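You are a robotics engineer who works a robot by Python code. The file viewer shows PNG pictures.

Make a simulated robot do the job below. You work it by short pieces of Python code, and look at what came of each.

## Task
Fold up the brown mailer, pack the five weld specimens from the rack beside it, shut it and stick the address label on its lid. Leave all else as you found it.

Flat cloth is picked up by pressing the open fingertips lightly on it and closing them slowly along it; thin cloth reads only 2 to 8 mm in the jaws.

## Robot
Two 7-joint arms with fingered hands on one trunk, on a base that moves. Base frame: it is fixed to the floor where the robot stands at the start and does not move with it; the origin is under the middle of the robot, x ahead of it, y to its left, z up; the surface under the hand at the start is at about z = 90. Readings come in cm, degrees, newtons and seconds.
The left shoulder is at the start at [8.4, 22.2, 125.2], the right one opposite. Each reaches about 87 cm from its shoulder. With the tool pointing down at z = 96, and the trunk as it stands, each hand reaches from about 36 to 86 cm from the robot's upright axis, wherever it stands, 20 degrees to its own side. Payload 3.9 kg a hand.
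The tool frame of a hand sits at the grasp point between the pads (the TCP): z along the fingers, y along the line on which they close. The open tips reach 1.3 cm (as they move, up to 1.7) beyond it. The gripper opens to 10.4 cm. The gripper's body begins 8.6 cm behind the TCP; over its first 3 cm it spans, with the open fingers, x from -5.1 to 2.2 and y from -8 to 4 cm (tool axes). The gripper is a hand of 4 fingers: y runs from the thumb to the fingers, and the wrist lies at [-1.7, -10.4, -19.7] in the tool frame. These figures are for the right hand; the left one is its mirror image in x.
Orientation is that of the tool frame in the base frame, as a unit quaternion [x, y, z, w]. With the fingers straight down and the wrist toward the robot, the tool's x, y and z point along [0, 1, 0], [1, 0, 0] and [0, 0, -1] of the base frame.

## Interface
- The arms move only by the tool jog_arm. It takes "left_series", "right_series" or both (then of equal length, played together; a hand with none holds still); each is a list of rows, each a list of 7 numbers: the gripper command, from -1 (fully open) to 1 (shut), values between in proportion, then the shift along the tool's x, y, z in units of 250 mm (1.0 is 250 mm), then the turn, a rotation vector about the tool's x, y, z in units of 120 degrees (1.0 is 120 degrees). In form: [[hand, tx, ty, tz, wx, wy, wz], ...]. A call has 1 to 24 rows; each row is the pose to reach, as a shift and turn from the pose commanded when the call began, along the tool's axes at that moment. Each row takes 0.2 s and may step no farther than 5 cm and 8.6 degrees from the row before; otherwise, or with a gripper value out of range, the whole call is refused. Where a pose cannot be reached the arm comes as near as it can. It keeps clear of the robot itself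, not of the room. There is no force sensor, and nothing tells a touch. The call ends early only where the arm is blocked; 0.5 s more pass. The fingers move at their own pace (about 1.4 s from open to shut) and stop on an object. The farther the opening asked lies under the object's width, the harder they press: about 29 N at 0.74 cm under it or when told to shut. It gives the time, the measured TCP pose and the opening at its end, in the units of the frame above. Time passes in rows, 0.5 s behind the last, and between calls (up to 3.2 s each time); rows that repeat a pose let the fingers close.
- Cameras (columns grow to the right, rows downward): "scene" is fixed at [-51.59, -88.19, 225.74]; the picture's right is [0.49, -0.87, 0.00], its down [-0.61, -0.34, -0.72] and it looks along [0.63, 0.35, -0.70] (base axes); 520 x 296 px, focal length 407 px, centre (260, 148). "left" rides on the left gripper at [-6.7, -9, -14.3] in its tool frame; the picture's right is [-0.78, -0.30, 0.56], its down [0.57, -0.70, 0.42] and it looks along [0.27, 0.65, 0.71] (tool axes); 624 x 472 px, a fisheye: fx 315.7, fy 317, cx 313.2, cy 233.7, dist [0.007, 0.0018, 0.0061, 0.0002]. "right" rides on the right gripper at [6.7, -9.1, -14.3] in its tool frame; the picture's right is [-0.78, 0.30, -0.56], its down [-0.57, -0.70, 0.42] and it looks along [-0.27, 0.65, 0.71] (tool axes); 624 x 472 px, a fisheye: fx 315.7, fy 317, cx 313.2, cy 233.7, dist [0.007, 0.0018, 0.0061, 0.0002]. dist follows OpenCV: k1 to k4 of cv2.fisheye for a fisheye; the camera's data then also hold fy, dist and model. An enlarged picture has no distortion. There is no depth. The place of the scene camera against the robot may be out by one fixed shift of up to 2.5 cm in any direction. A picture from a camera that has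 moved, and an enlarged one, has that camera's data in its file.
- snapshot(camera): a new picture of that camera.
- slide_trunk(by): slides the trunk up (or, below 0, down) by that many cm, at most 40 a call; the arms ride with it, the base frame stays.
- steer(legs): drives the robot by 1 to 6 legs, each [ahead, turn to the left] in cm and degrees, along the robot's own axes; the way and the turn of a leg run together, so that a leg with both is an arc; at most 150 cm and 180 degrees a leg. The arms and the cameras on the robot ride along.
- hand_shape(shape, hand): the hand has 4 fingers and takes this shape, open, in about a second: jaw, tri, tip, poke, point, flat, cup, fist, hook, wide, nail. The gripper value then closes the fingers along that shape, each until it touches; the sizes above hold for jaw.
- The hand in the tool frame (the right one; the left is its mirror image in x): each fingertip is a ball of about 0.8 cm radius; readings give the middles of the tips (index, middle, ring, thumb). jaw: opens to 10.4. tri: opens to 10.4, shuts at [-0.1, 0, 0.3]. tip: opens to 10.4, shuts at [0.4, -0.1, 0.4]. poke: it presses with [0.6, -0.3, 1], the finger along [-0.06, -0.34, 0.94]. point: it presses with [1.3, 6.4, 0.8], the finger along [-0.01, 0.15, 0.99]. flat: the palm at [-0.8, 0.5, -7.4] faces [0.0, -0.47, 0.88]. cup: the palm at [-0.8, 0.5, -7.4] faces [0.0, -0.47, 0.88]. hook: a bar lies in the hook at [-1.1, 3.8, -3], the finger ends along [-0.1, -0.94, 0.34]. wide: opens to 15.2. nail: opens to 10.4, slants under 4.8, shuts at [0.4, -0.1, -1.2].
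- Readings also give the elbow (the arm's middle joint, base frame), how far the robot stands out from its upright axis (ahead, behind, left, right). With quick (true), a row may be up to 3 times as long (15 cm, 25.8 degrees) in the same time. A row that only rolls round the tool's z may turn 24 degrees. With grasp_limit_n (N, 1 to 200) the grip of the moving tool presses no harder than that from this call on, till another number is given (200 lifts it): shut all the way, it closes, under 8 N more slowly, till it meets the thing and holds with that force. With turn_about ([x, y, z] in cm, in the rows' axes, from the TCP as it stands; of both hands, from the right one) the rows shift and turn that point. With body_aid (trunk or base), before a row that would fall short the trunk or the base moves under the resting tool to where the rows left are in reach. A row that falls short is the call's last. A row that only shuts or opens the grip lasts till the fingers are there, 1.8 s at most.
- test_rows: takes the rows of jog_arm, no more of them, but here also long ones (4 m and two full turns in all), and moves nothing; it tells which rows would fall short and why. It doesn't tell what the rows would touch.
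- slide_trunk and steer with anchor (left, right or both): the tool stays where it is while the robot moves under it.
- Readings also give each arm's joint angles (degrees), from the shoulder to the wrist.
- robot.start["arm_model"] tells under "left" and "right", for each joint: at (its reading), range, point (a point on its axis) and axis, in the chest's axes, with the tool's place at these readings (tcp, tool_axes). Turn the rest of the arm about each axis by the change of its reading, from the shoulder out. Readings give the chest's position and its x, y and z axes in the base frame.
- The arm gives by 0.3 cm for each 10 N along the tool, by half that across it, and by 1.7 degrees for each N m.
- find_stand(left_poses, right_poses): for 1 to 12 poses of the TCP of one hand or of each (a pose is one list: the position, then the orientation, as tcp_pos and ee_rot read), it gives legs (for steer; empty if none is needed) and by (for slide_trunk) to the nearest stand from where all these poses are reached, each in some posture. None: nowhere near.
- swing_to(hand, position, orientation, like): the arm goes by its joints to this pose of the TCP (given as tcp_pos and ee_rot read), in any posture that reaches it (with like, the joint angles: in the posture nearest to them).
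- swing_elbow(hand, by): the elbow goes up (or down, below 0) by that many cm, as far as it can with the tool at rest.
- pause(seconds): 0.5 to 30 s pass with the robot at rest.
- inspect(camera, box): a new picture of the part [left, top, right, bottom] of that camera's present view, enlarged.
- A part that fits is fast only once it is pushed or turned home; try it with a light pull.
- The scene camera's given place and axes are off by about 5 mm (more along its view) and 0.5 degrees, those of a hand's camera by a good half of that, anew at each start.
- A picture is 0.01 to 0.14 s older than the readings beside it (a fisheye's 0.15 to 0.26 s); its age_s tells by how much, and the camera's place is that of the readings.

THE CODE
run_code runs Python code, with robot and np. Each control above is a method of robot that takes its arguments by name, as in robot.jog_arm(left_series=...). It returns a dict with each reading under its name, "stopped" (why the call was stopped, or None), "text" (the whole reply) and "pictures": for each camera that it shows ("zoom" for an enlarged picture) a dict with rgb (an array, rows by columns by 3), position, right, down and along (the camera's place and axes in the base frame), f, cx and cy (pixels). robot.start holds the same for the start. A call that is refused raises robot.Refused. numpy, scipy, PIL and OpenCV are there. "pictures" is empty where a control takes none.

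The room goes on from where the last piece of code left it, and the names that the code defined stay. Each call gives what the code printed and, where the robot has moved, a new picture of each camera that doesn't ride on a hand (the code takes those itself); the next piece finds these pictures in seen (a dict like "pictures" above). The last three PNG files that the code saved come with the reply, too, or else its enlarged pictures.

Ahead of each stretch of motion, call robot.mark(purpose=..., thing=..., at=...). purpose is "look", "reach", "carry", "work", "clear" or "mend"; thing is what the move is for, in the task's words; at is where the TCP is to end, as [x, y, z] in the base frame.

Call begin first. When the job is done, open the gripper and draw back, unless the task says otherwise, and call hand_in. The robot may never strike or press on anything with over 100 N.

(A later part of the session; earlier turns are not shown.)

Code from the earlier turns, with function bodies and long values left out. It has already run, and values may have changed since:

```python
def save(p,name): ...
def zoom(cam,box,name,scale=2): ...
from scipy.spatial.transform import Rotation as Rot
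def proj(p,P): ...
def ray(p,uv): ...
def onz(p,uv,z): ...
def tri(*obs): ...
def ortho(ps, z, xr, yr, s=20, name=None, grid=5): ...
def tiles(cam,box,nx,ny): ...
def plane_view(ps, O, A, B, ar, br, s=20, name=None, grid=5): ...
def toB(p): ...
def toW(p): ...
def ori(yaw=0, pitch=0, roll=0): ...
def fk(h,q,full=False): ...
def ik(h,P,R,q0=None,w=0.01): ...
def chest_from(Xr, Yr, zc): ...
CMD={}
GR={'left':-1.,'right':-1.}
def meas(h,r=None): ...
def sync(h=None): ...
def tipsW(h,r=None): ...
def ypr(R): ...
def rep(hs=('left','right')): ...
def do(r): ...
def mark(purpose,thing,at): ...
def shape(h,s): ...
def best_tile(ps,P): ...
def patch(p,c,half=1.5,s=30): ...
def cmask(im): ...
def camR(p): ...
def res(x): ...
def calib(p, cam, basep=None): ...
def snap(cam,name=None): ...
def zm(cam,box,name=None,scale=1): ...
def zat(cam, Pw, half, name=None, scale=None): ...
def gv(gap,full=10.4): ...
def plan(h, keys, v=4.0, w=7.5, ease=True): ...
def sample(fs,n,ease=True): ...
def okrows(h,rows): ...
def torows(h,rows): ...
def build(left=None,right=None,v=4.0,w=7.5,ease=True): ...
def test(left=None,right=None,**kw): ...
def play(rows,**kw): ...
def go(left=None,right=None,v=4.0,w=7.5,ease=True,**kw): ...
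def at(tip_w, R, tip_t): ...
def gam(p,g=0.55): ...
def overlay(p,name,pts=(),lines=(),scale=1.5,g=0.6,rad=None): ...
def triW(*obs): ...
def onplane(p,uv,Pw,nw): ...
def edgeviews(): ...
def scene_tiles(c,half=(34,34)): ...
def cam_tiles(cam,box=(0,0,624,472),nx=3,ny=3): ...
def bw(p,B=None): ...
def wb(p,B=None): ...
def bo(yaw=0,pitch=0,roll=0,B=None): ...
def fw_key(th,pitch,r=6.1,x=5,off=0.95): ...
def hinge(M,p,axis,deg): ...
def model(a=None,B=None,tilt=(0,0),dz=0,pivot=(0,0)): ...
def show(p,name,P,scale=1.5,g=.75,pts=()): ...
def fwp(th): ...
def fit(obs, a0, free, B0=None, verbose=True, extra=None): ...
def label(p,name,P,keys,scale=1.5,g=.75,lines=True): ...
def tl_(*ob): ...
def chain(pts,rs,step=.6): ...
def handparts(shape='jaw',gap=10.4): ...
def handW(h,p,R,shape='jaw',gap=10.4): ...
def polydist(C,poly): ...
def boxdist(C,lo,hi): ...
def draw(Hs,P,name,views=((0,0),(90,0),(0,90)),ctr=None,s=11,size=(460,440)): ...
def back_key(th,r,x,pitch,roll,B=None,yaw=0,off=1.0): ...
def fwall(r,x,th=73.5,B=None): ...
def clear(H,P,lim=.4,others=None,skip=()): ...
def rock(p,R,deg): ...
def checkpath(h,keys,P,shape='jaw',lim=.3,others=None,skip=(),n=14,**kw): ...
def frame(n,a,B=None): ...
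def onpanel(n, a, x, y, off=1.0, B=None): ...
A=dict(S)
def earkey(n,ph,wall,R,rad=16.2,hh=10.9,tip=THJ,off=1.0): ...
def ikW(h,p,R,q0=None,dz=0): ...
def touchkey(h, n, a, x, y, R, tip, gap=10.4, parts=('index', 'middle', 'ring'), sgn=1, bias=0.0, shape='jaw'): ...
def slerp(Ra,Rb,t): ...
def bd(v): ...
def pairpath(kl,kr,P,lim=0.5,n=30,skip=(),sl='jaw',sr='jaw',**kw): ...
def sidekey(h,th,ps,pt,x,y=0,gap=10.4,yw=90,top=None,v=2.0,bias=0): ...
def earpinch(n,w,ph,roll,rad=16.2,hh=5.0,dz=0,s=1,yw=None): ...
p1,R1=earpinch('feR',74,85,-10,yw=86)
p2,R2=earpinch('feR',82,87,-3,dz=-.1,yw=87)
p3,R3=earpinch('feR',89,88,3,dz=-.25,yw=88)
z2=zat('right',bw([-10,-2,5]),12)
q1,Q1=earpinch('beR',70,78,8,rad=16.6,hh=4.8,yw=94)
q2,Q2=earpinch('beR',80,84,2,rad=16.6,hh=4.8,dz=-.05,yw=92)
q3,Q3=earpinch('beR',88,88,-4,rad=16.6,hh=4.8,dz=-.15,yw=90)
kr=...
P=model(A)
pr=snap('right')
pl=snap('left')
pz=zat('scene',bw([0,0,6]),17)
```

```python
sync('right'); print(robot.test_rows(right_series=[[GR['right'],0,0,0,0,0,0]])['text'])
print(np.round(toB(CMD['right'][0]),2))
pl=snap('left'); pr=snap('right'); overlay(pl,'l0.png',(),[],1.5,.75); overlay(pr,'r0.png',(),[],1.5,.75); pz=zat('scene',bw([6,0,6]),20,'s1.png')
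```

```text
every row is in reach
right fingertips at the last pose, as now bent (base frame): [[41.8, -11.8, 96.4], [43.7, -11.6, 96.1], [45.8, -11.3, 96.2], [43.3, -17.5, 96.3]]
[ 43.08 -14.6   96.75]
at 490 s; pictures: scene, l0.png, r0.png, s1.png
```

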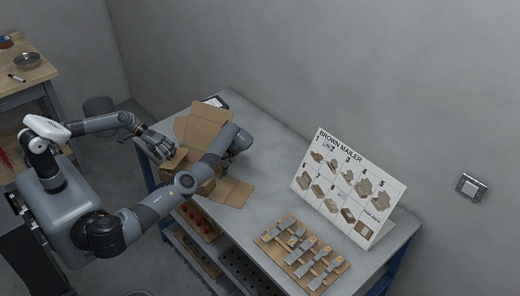

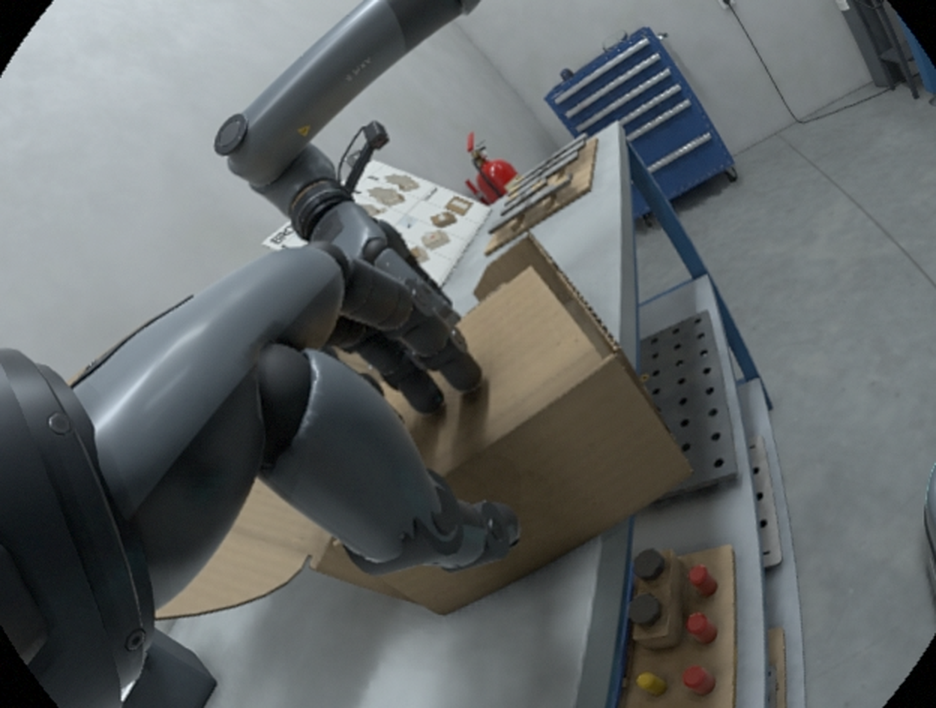

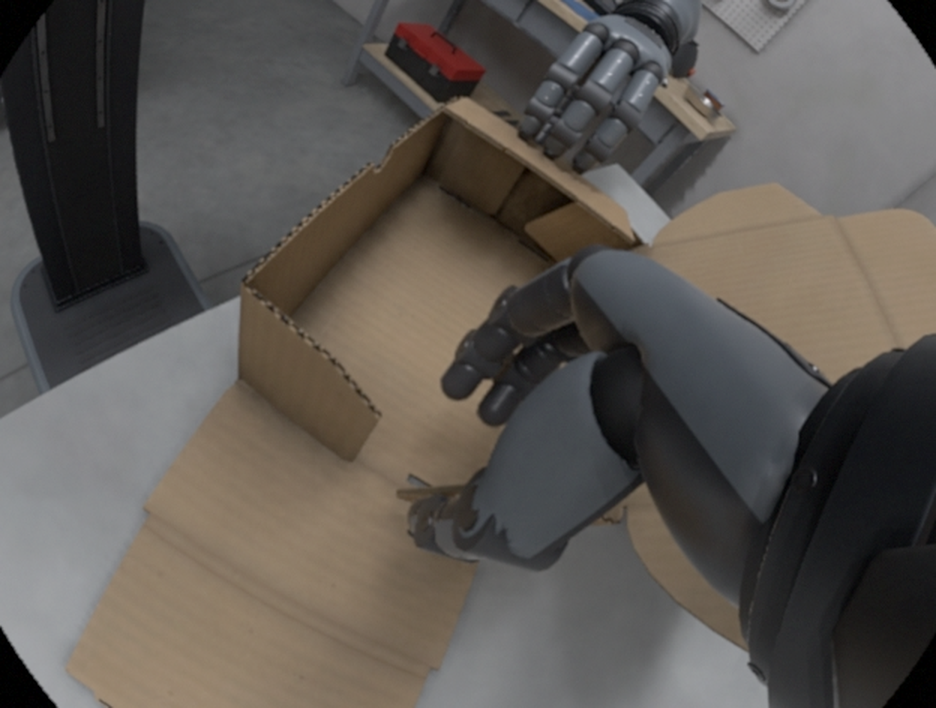

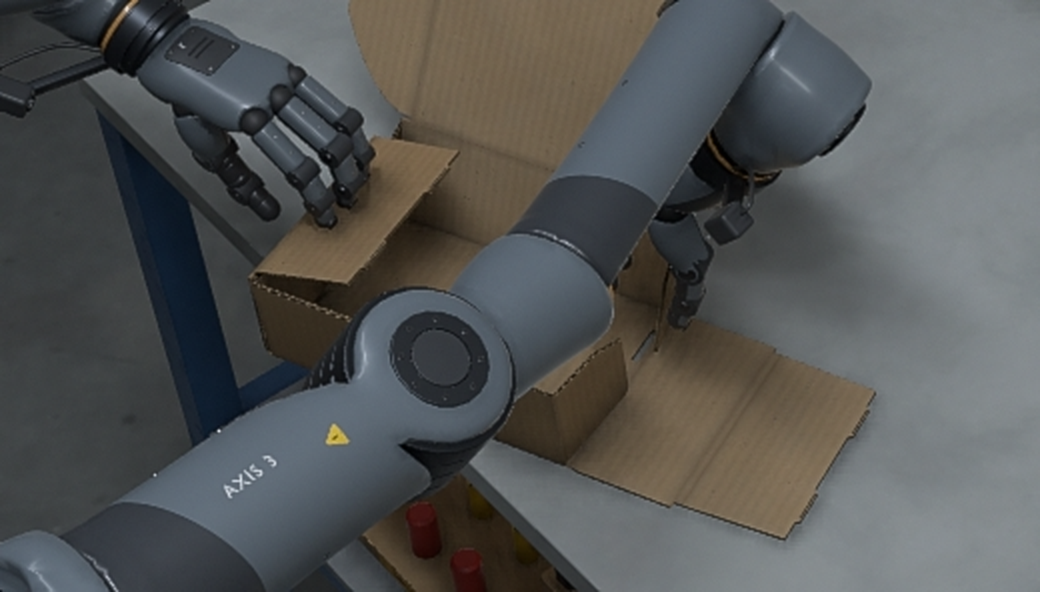

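```python
obs=[(pl,1.5,'sideL',0,(692,472)),(pl,1.5,'sideL',1,(620,349)),(pl,1.5,'inL',1,(531,266)),(pl,1.5,'sideL',3,(443,614)),(pl,1.5,'front',2,(529,235)),(pl,1.5,'back',3,(312,567)),
(pr,1.5,'front',3,(446,108)),(pr,1.5,'front',2,(244,283)),(pr,1.5,'front',1,(241,380)),(pr,1.5,'feR',3,(379,415)),(pr,1.5,'feR',2,(356,458)),(pr,1.5,'feL',2,(497,214)),(pr,1.5,'feL',3,(526,169)),(pr,1.5,'beR',2,(398,494)),(pr,1.5,'dustL',5,(775,183)),(pr,1.5,'beL',2,(525,227)),(pr,1.5,'sideR',1,(146,508)),(pr,1.5,'sideR',2,(438,668)),(pr,1.5,'inR',1,(68,667)),(pr,1.5,'back',2,(626,520)),
(pz,2,'inL',1,(350,284)),(pz,2,'inL',2,(459,151)),(pz,2,'front',3,(252,279)),(pz,2,'inR',1,(785,539)),(pz,2,'inR',2,(875,391)),(pz,2,'front',2,(553,394)),(pz,2,'front',1,(567,463)),(pz,2,'beR',2,(657,351))]
S,B,P=fit(obs,dict(A,front=88),['cx','cy','yaw','back','lid','front','feL','beL','beR','feR','sideL','inL'])
show(pl,'l0.png',P); show(pr,'r0.png',P); show(pz,'s1.png',P,2)
BX=B; A.update({k:S[k] for k in('back','lid','front','feL','beL','beR','feR','sideL','inL')})
print([np.round(wb(t),1) for t in tipsW('left')],[np.round(wb(t),1) for t in tipsW('right')]); print(np.round([wb(v) for v in P['beR']],1))
```

```text
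{'cx': -4.21, 'cy': -13.36, 'yaw': 22.97, 'back': 68.5, 'lid': -10.01, 'front': 86.92, 'feL': 96.96, 'beL': 113.51, 'beR': 72.66, 'feR': 82.89, 'sideL': 90.18, 'inL': 37.78} res [0.31 0.15 0.25 0.08 0.49 0.18 1.27 0.17 0.13 0.15 0.1  0.14 0.22 0.04
 0.26 0.15 0.08 0.19 0.08 0.23 0.11 0.1  0.1  0.08 0.08 0.08 0.03 0.09]
[array([-9.1, -2.1,  9.6]), array([-8.8, -0.2,  9.7]), array([-9. ,  1.9, 10. ]), array([-14.9,  -1.1,   6.8])] [array([9.3, 1.5, 6.4]), array([9.2, 3.4, 6.2]), array([9. , 5.5, 6.3]), array([15.1,  2.6,  6.4])]
[[11.6  7.5  0.4]
 [13.6  1.7  2.7]
 [13.7  1.5  3.2]
 [13.7  3.4  8. ]
 [12.9  6.   8.2]
 [11.6 10.1  6.9]
 [11.6  7.5  0.4]]
at 490 s; pictures: l0.png, r0.png, s1.png
```

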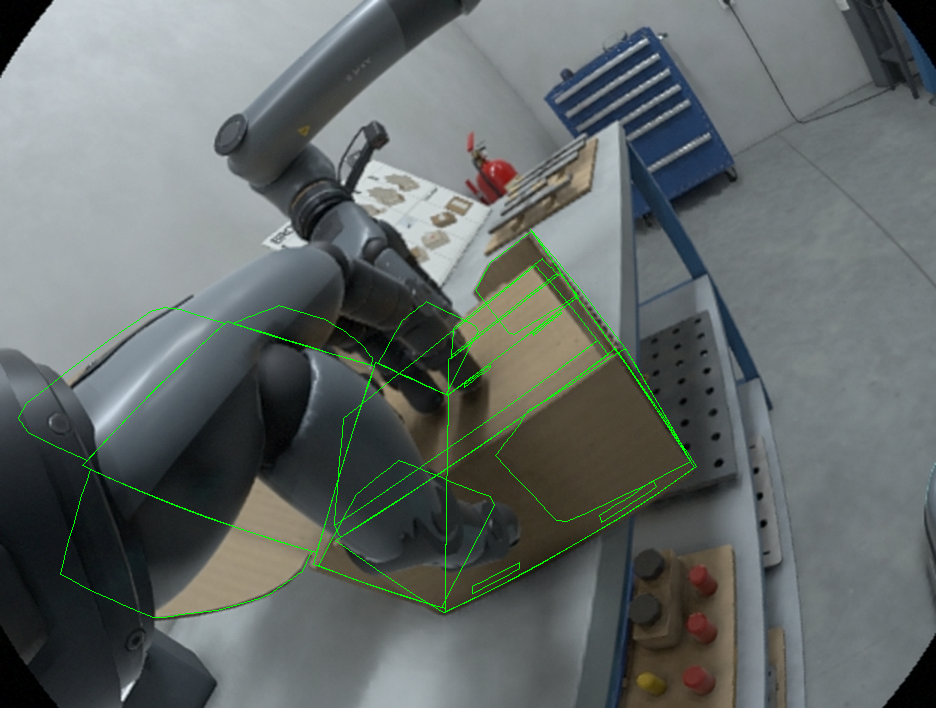

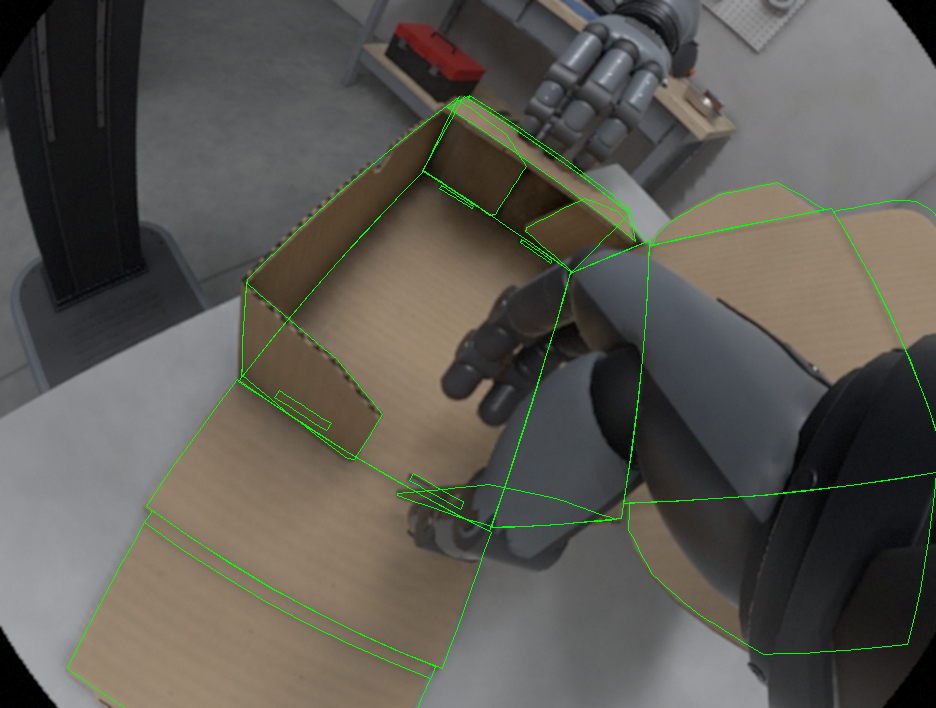

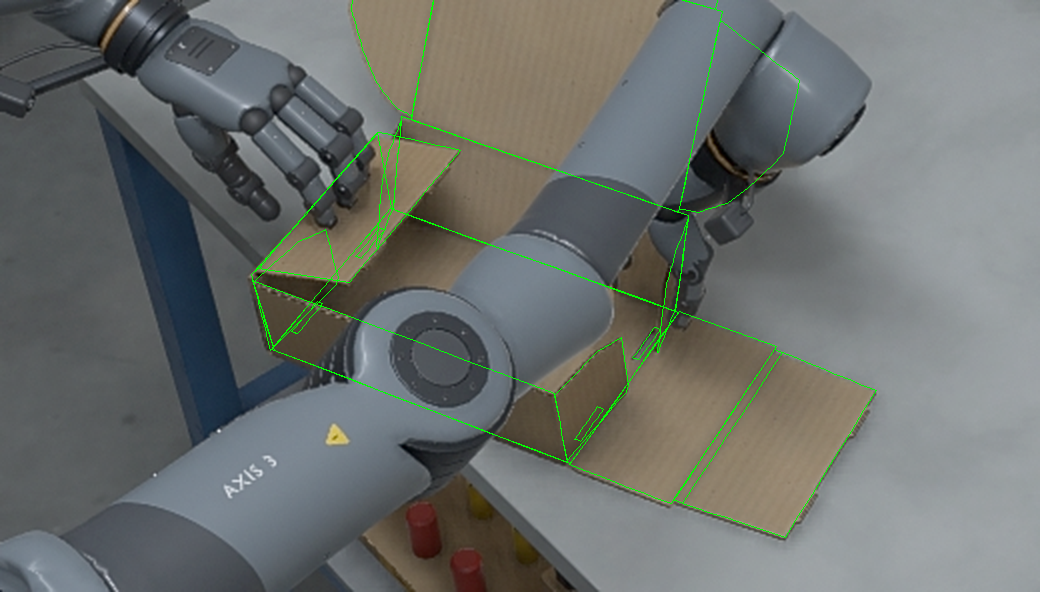

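```python
def ok(kl,kr,**kw):
    rows=build(kl,kr,**kw); a={}
    for h in rows:
        n=len(rows[h]); idx=np.unique(np.round(np.linspace(0,n-1,min(n,24))).astype(int)); a[h+'_series']=torows(h,[rows[h][i] for i in idx])
    t=robot.test_rows(**a)['text']
    if 'short' in t: print(t); raise RuntimeError('would fall short')
q1,Q1=earpinch('beR',68.5,80,-2,rad=16.6,hh=4.6,yw=88); q2,Q2=earpinch('beR',78,86,-8,rad=16.6,hh=4.6,dz=-.05,yw=87); q3,Q3=earpinch('beR',87.5,90,-14,rad=16.6,hh=4.6,dz=-.15,yw=86)
for p,R,w,e in ((q1,Q1,68.5,80),(q2,Q2,78,86),(q3,Q3,88,90)): print(np.round(wb(p),1),clear(handW('right',p,R,'jaw',.2),model(dict(A,back=w,beR=e)),1.2),np.round(ikW('right',p,R)[0]))
ok(None,[(q1,Q1),(q2,Q2),(q3,Q3)])
go(None,[(q1,Q1,gv(3.5),1.2)]); go(None,[(q1,Q1,1)],grasp_limit_n=12); rep(['right'])
mark('work','back wall of the mailer',q3); go(None,[(q2,Q2,1,.7),(q3,Q3,1,.7)]); rep()
P=model(dict(A,back=87,beL=92,beR=90)); pl=snap('left'); show(pl,'l0.png',P); z2=zat('right',bw([-10,0,5]),12,'z2.png'); pz=zat('scene',bw([-7,0,6]),13); show(pz,'s1.png',P,2)
```

```text
[12.5  4.5  6.6] index-beR 0.1; middle-beR -0.2; ring-beR -0.6; thumb-beR 0.1 [ 75.  19. -56.  45. 105. -81. -79.]
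[11.9  3.5  6. ] index-beR 0.1; middle-beR -0.1; ring-beR -0.3; thumb-beR 0.1 [ 67.  28. -55.  65. 100. -73. -73.]
[11.6  2.6  5.2] index-beR 0.0; middle-beR -0.1; ring-beR -0.2; thumb-beR 0.1 [ 61.  32. -54.  77.  94. -66. -69.]
right tcp [ 5.3  -4.4   6.51] ypr [111.1  -0.   -1.9] dev [-0.2  -0.08 -0.09] 0.2 gap 0.9 jaw
   tips(tool) [[0.76, 0.65, 0.17], [-1.07, 1.0, 0.29], [-2.99, 1.1, 0.08], [0.0, -0.87, 0.11]] 
   tips(W) [[4.97, -5.33, 6.31], [3.98, -3.75, 6.26], [3.2, -2.0, 6.53], [6.11, -4.08, 6.4]] 
   q [69.8, 15.7, -41.7, 46.0, 90.4, -86.1, -77.2] elbow [ 27. -32.  28.]
left tcp [-15.   -19.12   8.33] ypr [-68.6  26.4   0.2] dev [-0.12  0.14  0.16] 0.4 gap 4.81 jaw
   tips(tool) [[-0.93, 3.14, 0.33], [1.14, 3.09, 0.39], [3.14, 3.27, 0.01], [-0.02, -3.31, 0.26]] 
   tips(W) [[-11.9, -18.91, 9.43], [-12.68, -16.99, 9.36], [-13.41, -15.13, 9.78], [-17.64, -20.18, 6.63]] 
   q [4.0, 68.7, -9.4, 115.8, 117.4, -49.3, -57.0] elbow [-43. -57.  24.]
right tcp [ 5.45 -6.57  5.23] ypr [ 1.089e+02 -1.000e-01 -1.390e+01] dev [-0.02 -0.1   0.06] 0.2 gap 0.42 jaw
   tips(tool) [[0.63, 0.64, 0.26], [-1.19, 0.8, 0.27], [-2.99, 0.9, 0.01], [-0.01, -0.83, 0.22]] 
   tips(W) [[5.02, -7.3, 4.82], [4.3, -5.68, 5.25], [3.65, -4.12, 5.94], [6.21, -6.25, 5.02]] 
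   q [55.2, 27.0, -42.8, 77.0, 84.1, -73.9, -69.3] elbow [ 35. -36.  23.]
at 495 s; pictures: scene, l0.png, z2.png, s1.png
```

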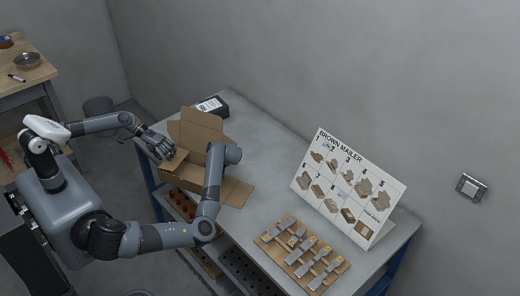

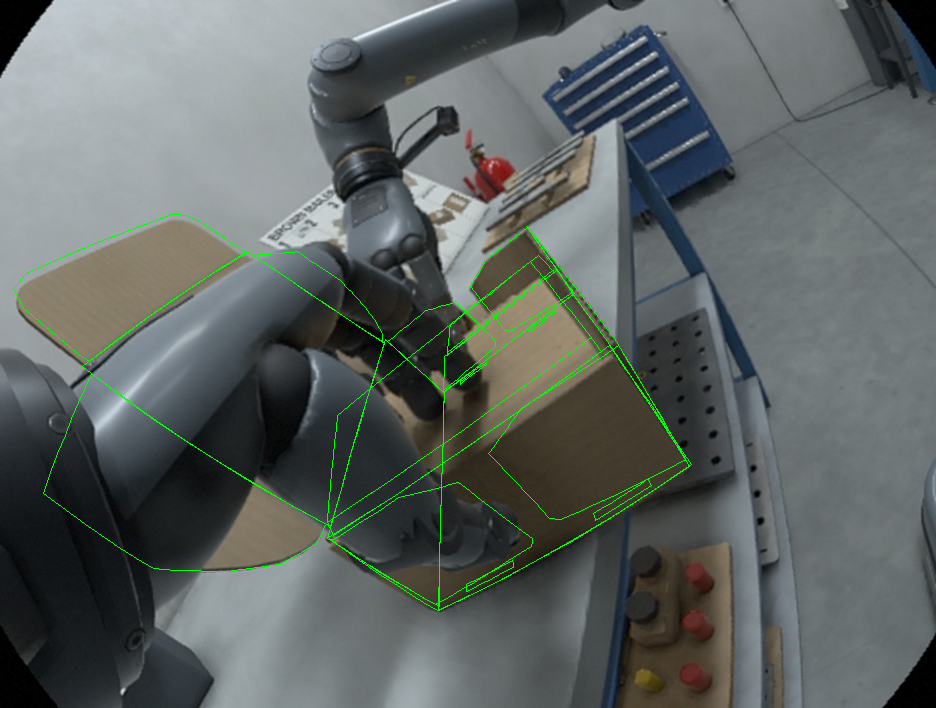

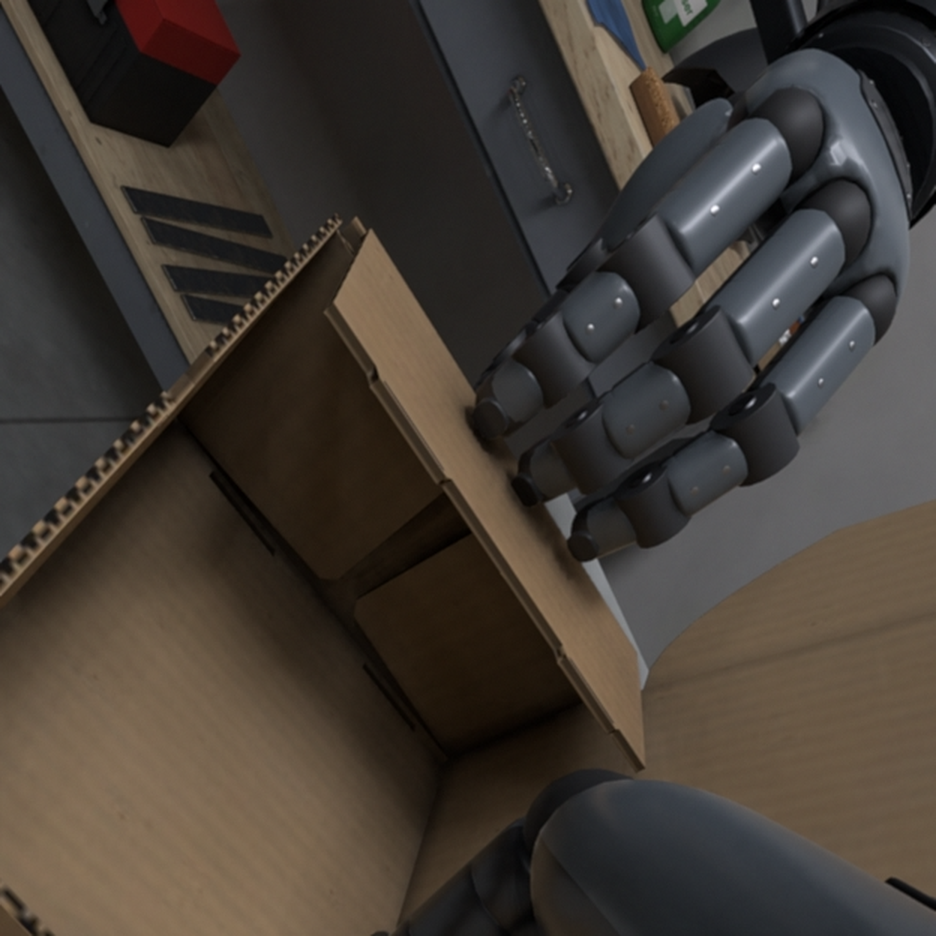

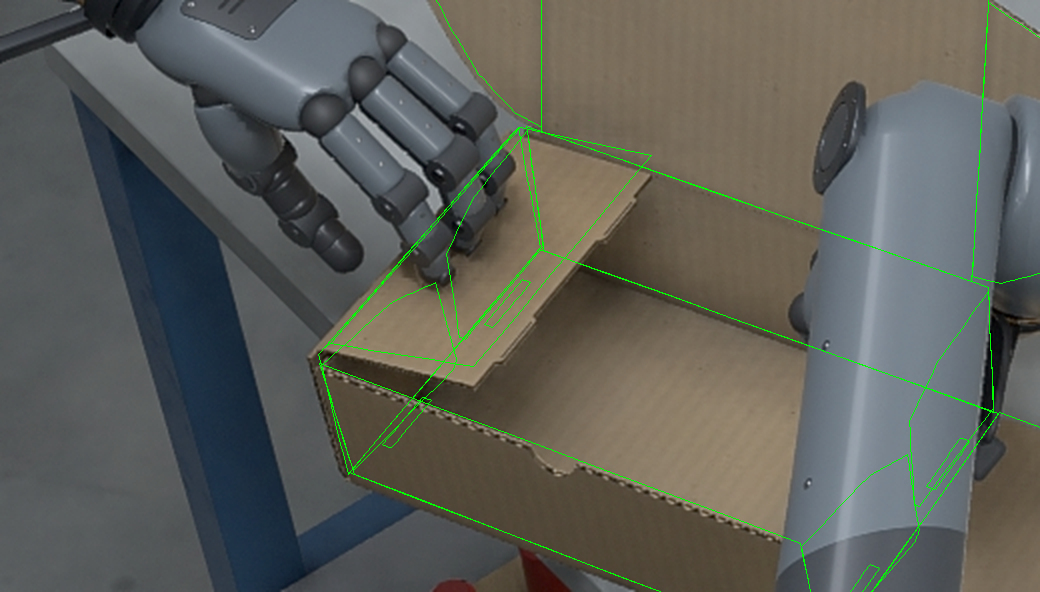

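```python
A.update(back=87,beL=90,feL=90,beR=90,sideL=90)
def thumbkey(h,u,z,pt,gap,y=-1.1,v=1.0,yw=90):
    s=-1 if h=='left' else 1; R=bo(s*yw,pt,0); t=handparts('jaw',gap)['thumb'][0][-1]*[s,1,1]
    p=at(bw([s*u,y,z]),R,t); H=handW(h,p,R,'jaw',gap); print('fingers',np.round(wb(H['middle'][0][-1]),1),clear(H,model(A),.8,None,skip=('inL','inR')))
    return (p,R,gv(gap),v)
kk=[thumbkey('left',13.1,6.4,22,4.9),thumbkey('left',12.9,5.5,16,4.9),thumbkey('left',12.85,4.7,10,4.9),thumbkey('left',12.8,3.9,4,4.9)]
ok(kk,None); mark('work','left inner wall of the mailer',kk[-1][0]); go(kk,None); rep(['left']); print([np.round(wb(t),1) for t in tipsW('left')])
P=model(dict(A,topL=65,inL=70)); pl=snap('left'); show(pl,'l0.png',P); z2=zat('right',bw([-10,0,5]),12,'z2.png'); pz=zat('scene',bw([-7,0,6]),13); show(pz,'s1.png',P,2)
```

```text
fingers [-7.  -0.   8.7] thumb-feL 0.6; thumb-sideL 0.3
fingers [-6.5 -0.   7.1] thumb-feL 0.4; thumb-sideL 0.1
fingers [-6.4 -0.   5.6] thumb-feL 0.3; thumb-sideL 0.1
fingers [-6.2 -0.   4.2] thumb-feL 0.3; thumb-sideL 0.0; thumb-topL 0.6
left tcp [-12.66 -17.89   4.21] ypr [-67.3   4.2   0.1] dev [-0.12  0.2  -0.13] 0.4 gap 4.92 jaw
   tips(tool) [[-0.93, 3.14, 0.33], [1.11, 3.31, 0.44], [3.14, 3.27, 0.01], [-0.02, -3.31, 0.26]] 
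   tips(W) [[-9.39, -17.53, 4.11], [-10.01, -15.58, 4.02], [-10.86, -13.73, 4.45], [-15.68, -19.17, 3.71]] 
   q [23.6, 69.9, -33.0, 118.4, 88.9, -52.6, -28.7] elbow [-42. -51.  26.]
[array([-6.4, -1.8,  4.1]), array([-6.2,  0.2,  4. ]), array([-6.3,  2.3,  4.4]), array([-12.8,  -0.9,   3.7])]
at 496 s; pictures: scene, l0.png, z2.png, s1.png
```

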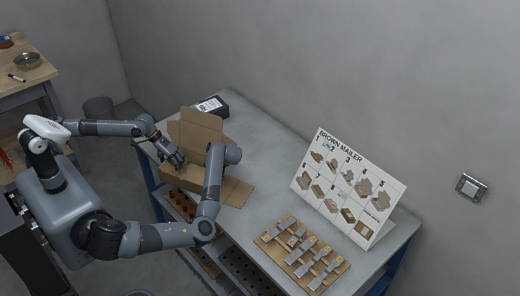

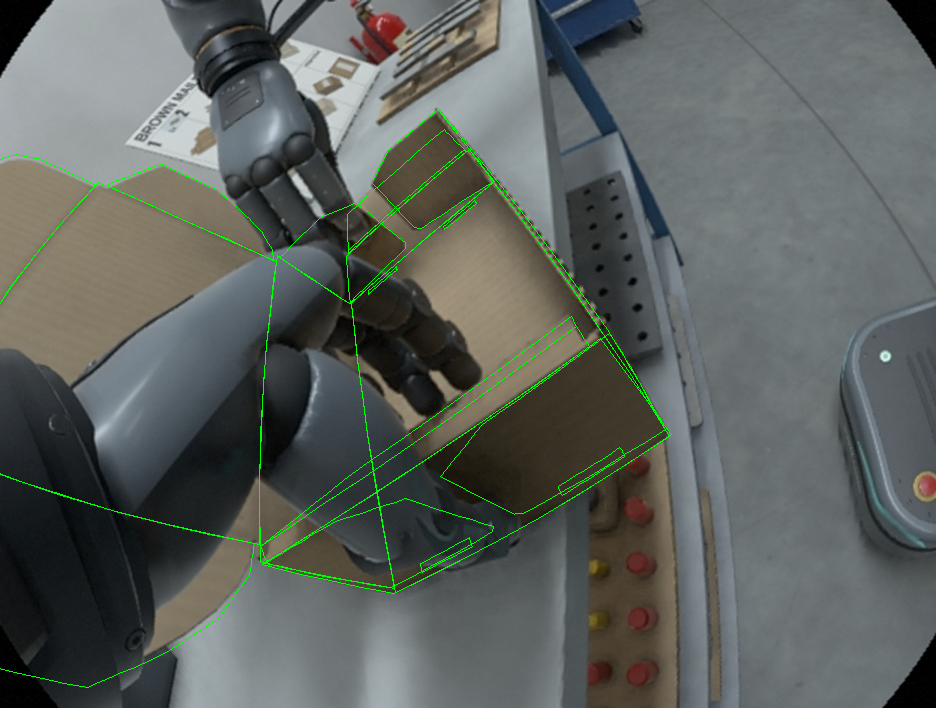

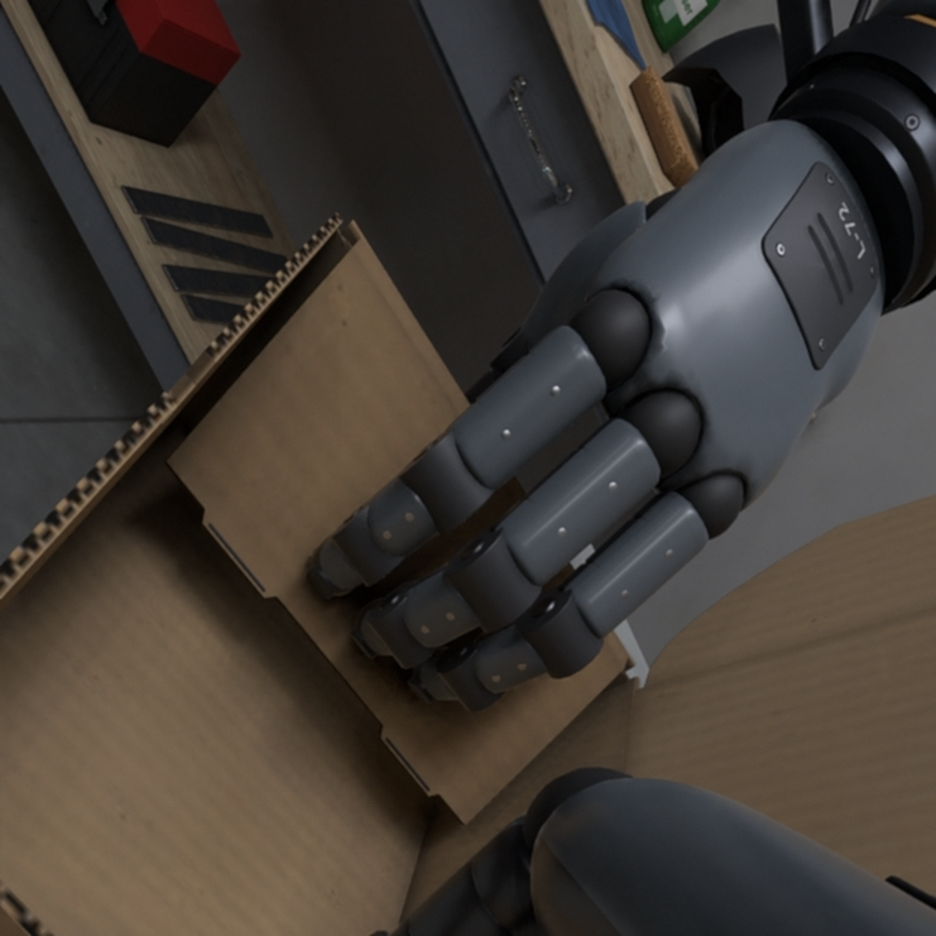

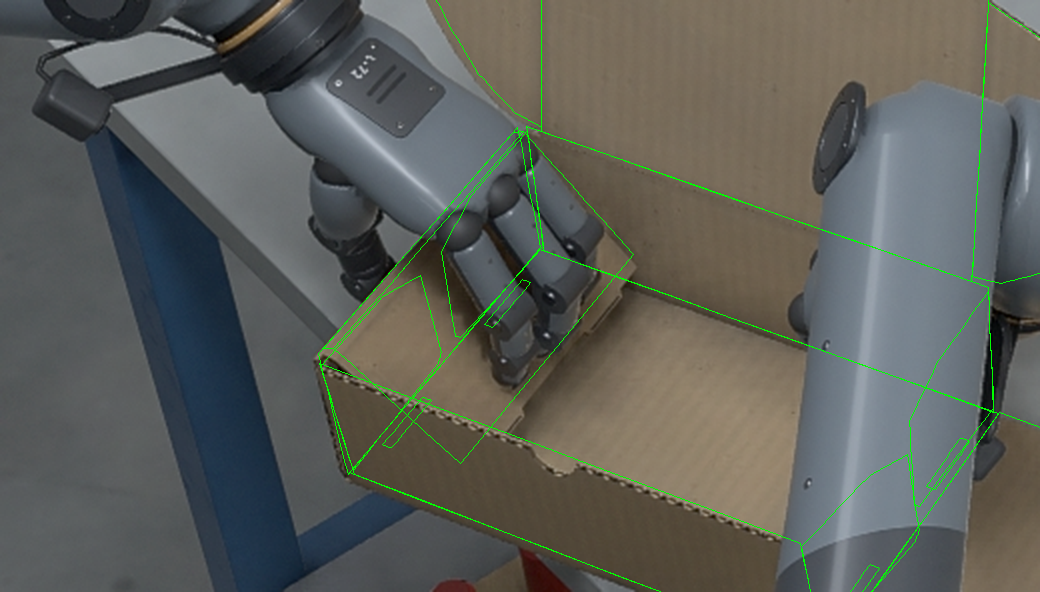

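```python
kk=[thumbkey('left',12.78,3.3,3,3.5,v=.5),thumbkey('left',12.76,2.9,2,2.0,v=.5),thumbkey('left',12.72,2.7,1,0.9,v=.4)]
kk.append((kk[-1][0]+bd([-.1,0,0]),kk[-1][1],1,.3))
r=go(kk,None,grasp_limit_n=25); print(r['text'][:300]); rep(); print([np.round(wb(t),1) for t in tipsW('left')])
P=model(dict(A,topL=90,inL=90)); z1=zat('left',bw([-11,-4,5]),7,'z1.png'); z2=zat('right',bw([-11,0,3.5]),10,'z2.png'); pz=zat('scene',bw([-9,0,5]),11,'s1.png')
```

```text
fingers [-7.6 -0.   3.4] thumb-feL 0.3; thumb-sideL 0.0
fingers [-9.1  0.   2.9] thumb-feL 0.3; thumb-sideL 0.0
fingers [-10.1   0.    2.6] index-feL 0.6; middle-feL 0.7; middle-beL 0.7; ring-beL 0.6; thumb-feL 0.2; thumb-sideL -0.0
clock: 498.6
left_tcp_pos: [37.83, 8.62, 92.89]
left_ee_rot: [0.999, 0.036, 0.002, 0.01]
left_finger_gap: 2.7
left_shape: jaw
left_fingertips: [[-0.98, 2.25, 0.4], [1.07, 2.26, 0.44], [3.1, 2.34, 0.04], [0.02, -1.53, 0.22]]
left_joint angles: [22.6, 71.2, -33.8, 118.4, 87.7, -53.4, -29.0]
left_elbow
left tcp [-14.35 -18.8    2.89] ypr [-67.2   1.2   0.2] dev [ 0.    0.06 -0.12] 0.3 gap 2.7 jaw
   tips(tool) [[-0.98, 2.25, 0.4], [1.07, 2.26, 0.44], [3.1, 2.34, 0.04], [0.02, -1.53, 0.22]] 
   tips(W) [[-11.89, -18.82, 2.53], [-12.67, -16.93, 2.5], [-13.39, -15.03, 2.91], [-15.76, -19.37, 2.64]] 
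   q [22.6, 71.2, -33.8, 118.4, 87.7, -53.4, -29.0] elbow [-42. -52.  27.]
right tcp [ 5.28 -6.56  5.2 ] ypr [109.1  -0.2 -13.9] dev [-0.18 -0.08  0.03] 0.3 gap 0.44 jaw
   tips(tool) [[0.63, 0.64, 0.26], [-1.19, 0.8, 0.27], [-3.0, 1.03, 0.06], [-0.01, -0.83, 0.22]] 
   tips(W) [[4.86, -7.28, 4.79], [4.13, -5.67, 5.22], [3.35, -4.13, 5.86], [6.05, -6.22, 4.99]] 
   q [55.2, 26.9, -42.9, 77.0, 84.1, -73.9, -69.4] elbow [ 35. -36.  23.]
[array([-9.2, -2. ,  2.5]), array([-9.2,  0. ,  2.5]), array([-9.1,  2. ,  2.9]), array([-13. ,  -1. ,   2.6])]
at 499 s; pictures: scene, z1.png, z2.png, s1.png
```

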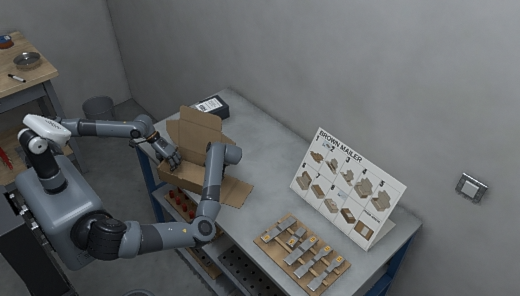

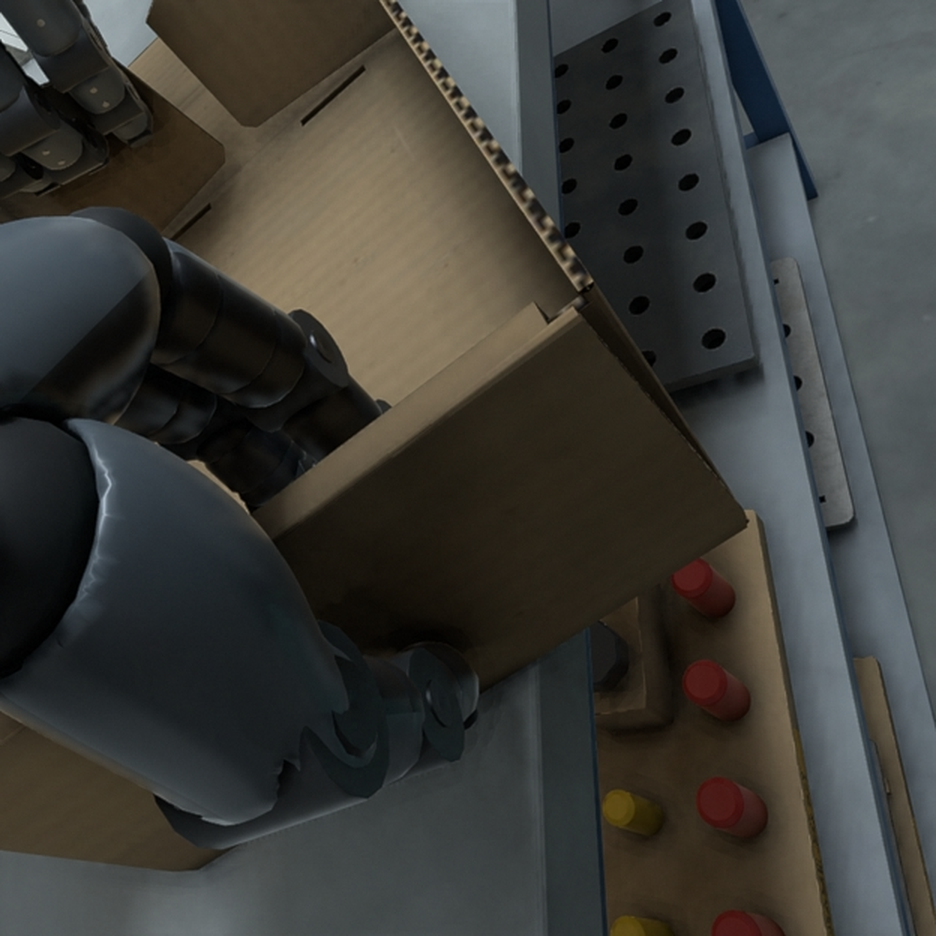

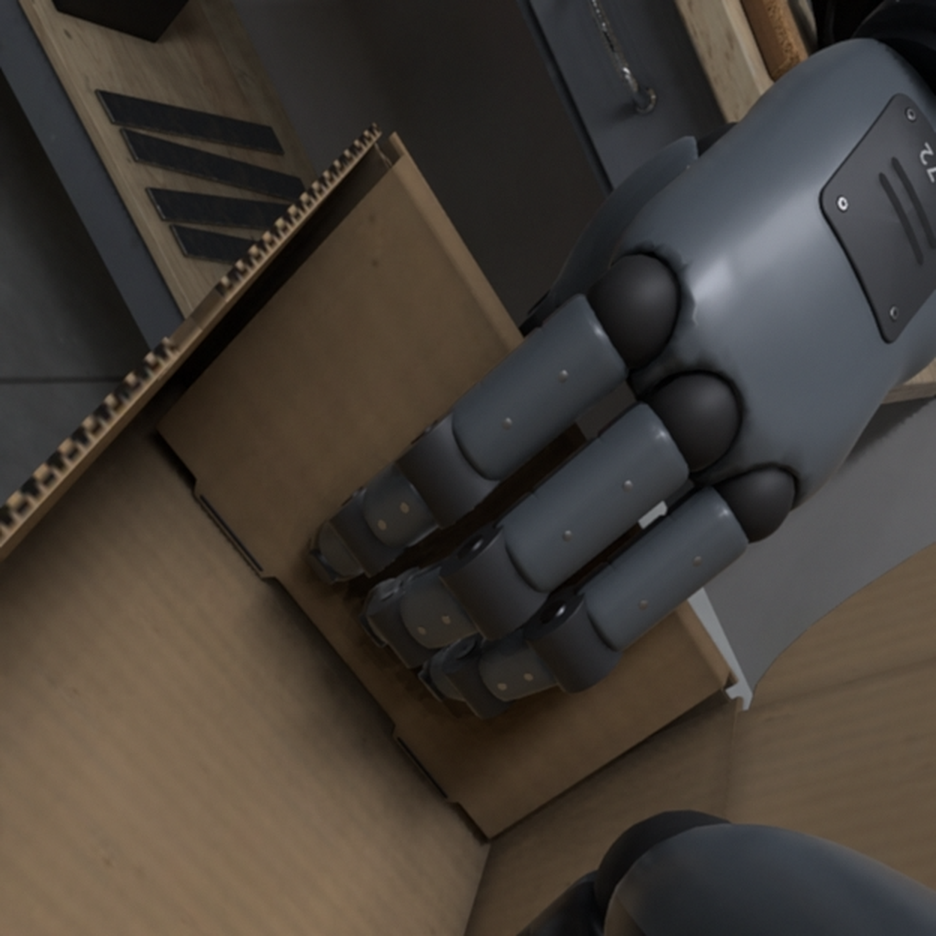

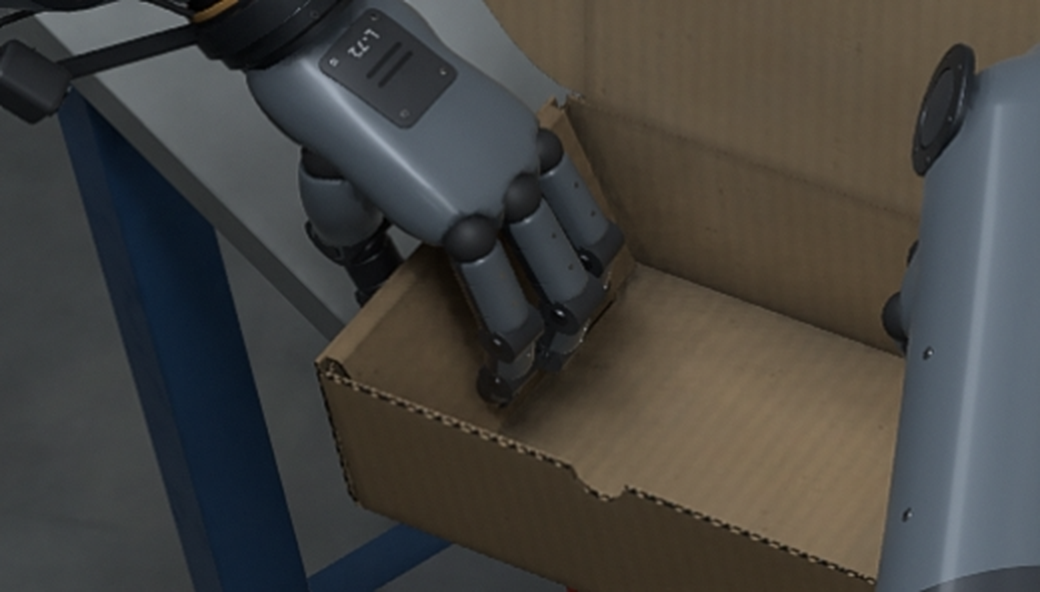

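```python
r=go([(CMD['left'][0],CMD['left'][1],1)],None,grasp_limit_n=200); rep(['left']); print([np.round(wb(t),1) for t in tipsW('left')])
z2=zat('right',bw([-11,0,2]),8,'z2.png')
```

```text
left tcp [-14.34 -18.79   2.91] ypr [-67.2   1.4   0.2] dev [ 0.01  0.06 -0.1 ] 0.4 gap 2.52 jaw
   tips(tool) [[-0.89, 2.14, 0.39], [1.07, 2.19, 0.46], [3.16, 2.1, 0.06], [0.02, -1.53, 0.22]] 
   tips(W) [[-12.01, -18.78, 2.57], [-12.73, -16.95, 2.51], [-13.63, -15.07, 2.91], [-15.75, -19.37, 2.65]] 
   q [22.6, 71.2, -33.7, 118.4, 87.7, -53.4, -29.1] elbow [-42. -52.  27.]
[array([-9.3, -1.9,  2.6]), array([-9.2,  0. ,  2.5]), array([-9.3,  2.1,  2.9]), array([-13. ,  -1. ,   2.7])]
at 499 s; pictures: scene, z2.png
```

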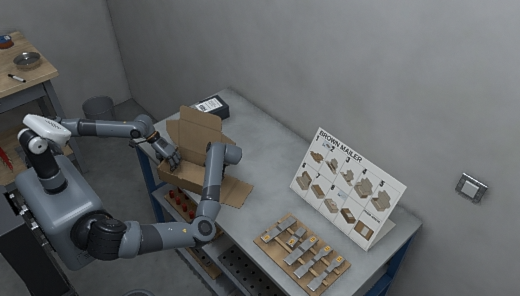

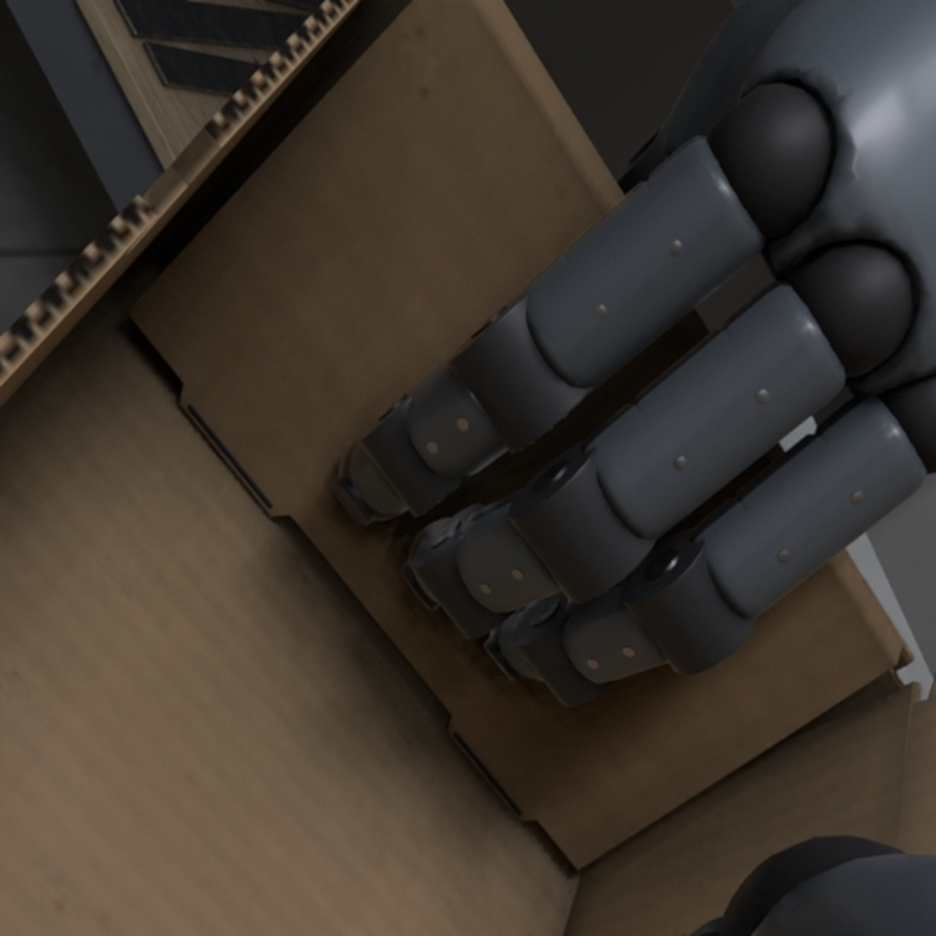

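```python
def pivot(h,tip_t,dpitch,dp=(0,0,0)):
    p,R=CMD[h]; R2_=R@Rot.from_rotvec([np.radians(dpitch),0,0]).as_matrix(); return p+R@tip_t-R2_@tip_t+bd(dp),R2_
tt=np.array([0,-1.5,.22]); p,R=pivot('left',tt,-7)
print('finger rise',((p+R@[1.07,2.2,.45])-(CMD['left'][0]+CMD['left'][1]@[1.07,2.2,.45])).round(2))
p,R=pivot('left',tt,7)
print('finger rise',((p+R@[1.07,2.2,.45])-(CMD['left'][0]+CMD['left'][1]@[1.07,2.2,.45])).round(2))
```

```text
finger rise [-0.01 -0.    0.45]
finger rise [-0.04 -0.02 -0.45]
at 499 s; pictures: none, as the robot has not moved
```

```python
p,R=pivot('left',tt,-7,(-.25,0,0))
mark('work','left inner wall of the mailer',p)
r=go([(p,R,1)],None,w=2.0); rep(['left']); print([np.round(wb(t),1) for t in tipsW('left')]); print([l for l in r['text'].split('\n') if 'click' in l.lower() or 'hear' in l.lower() or 'sound' in l.lower()])
z2=zat('right',bw([-11,0,3.5]),10,'z2.png'); pz=zat('scene',bw([-9,0,5]),11,'s1.png')
```

```text
left tcp [-14.68 -18.95   3.02] ypr [-67.2   8.3   0. ] dev [-0.06  0.02 -0.17] 0.3 gap 1.38 jaw
   tips(tool) [[-0.79, 1.33, 0.3], [1.03, 1.39, 0.27], [3.14, 1.54, 0.0], [-0.05, -0.58, 0.09]] 
   tips(W) [[-13.12, -19.15, 2.91], [-13.77, -17.45, 2.95], [-14.49, -15.46, 3.24], [-15.17, -19.21, 2.85]] 
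   q [16.8, 72.2, -28.6, 118.0, 95.3, -48.5, -37.0] elbow [-43. -54.  26.]
[array([-10.5,  -1.9,   2.9]), array([-10.4,  -0. ,   3. ]), array([-10.3,   2.1,   3.2]), array([-12.4,  -1.1,   2.8])]
[]
at 501 s; pictures: scene, z2.png, s1.png
```

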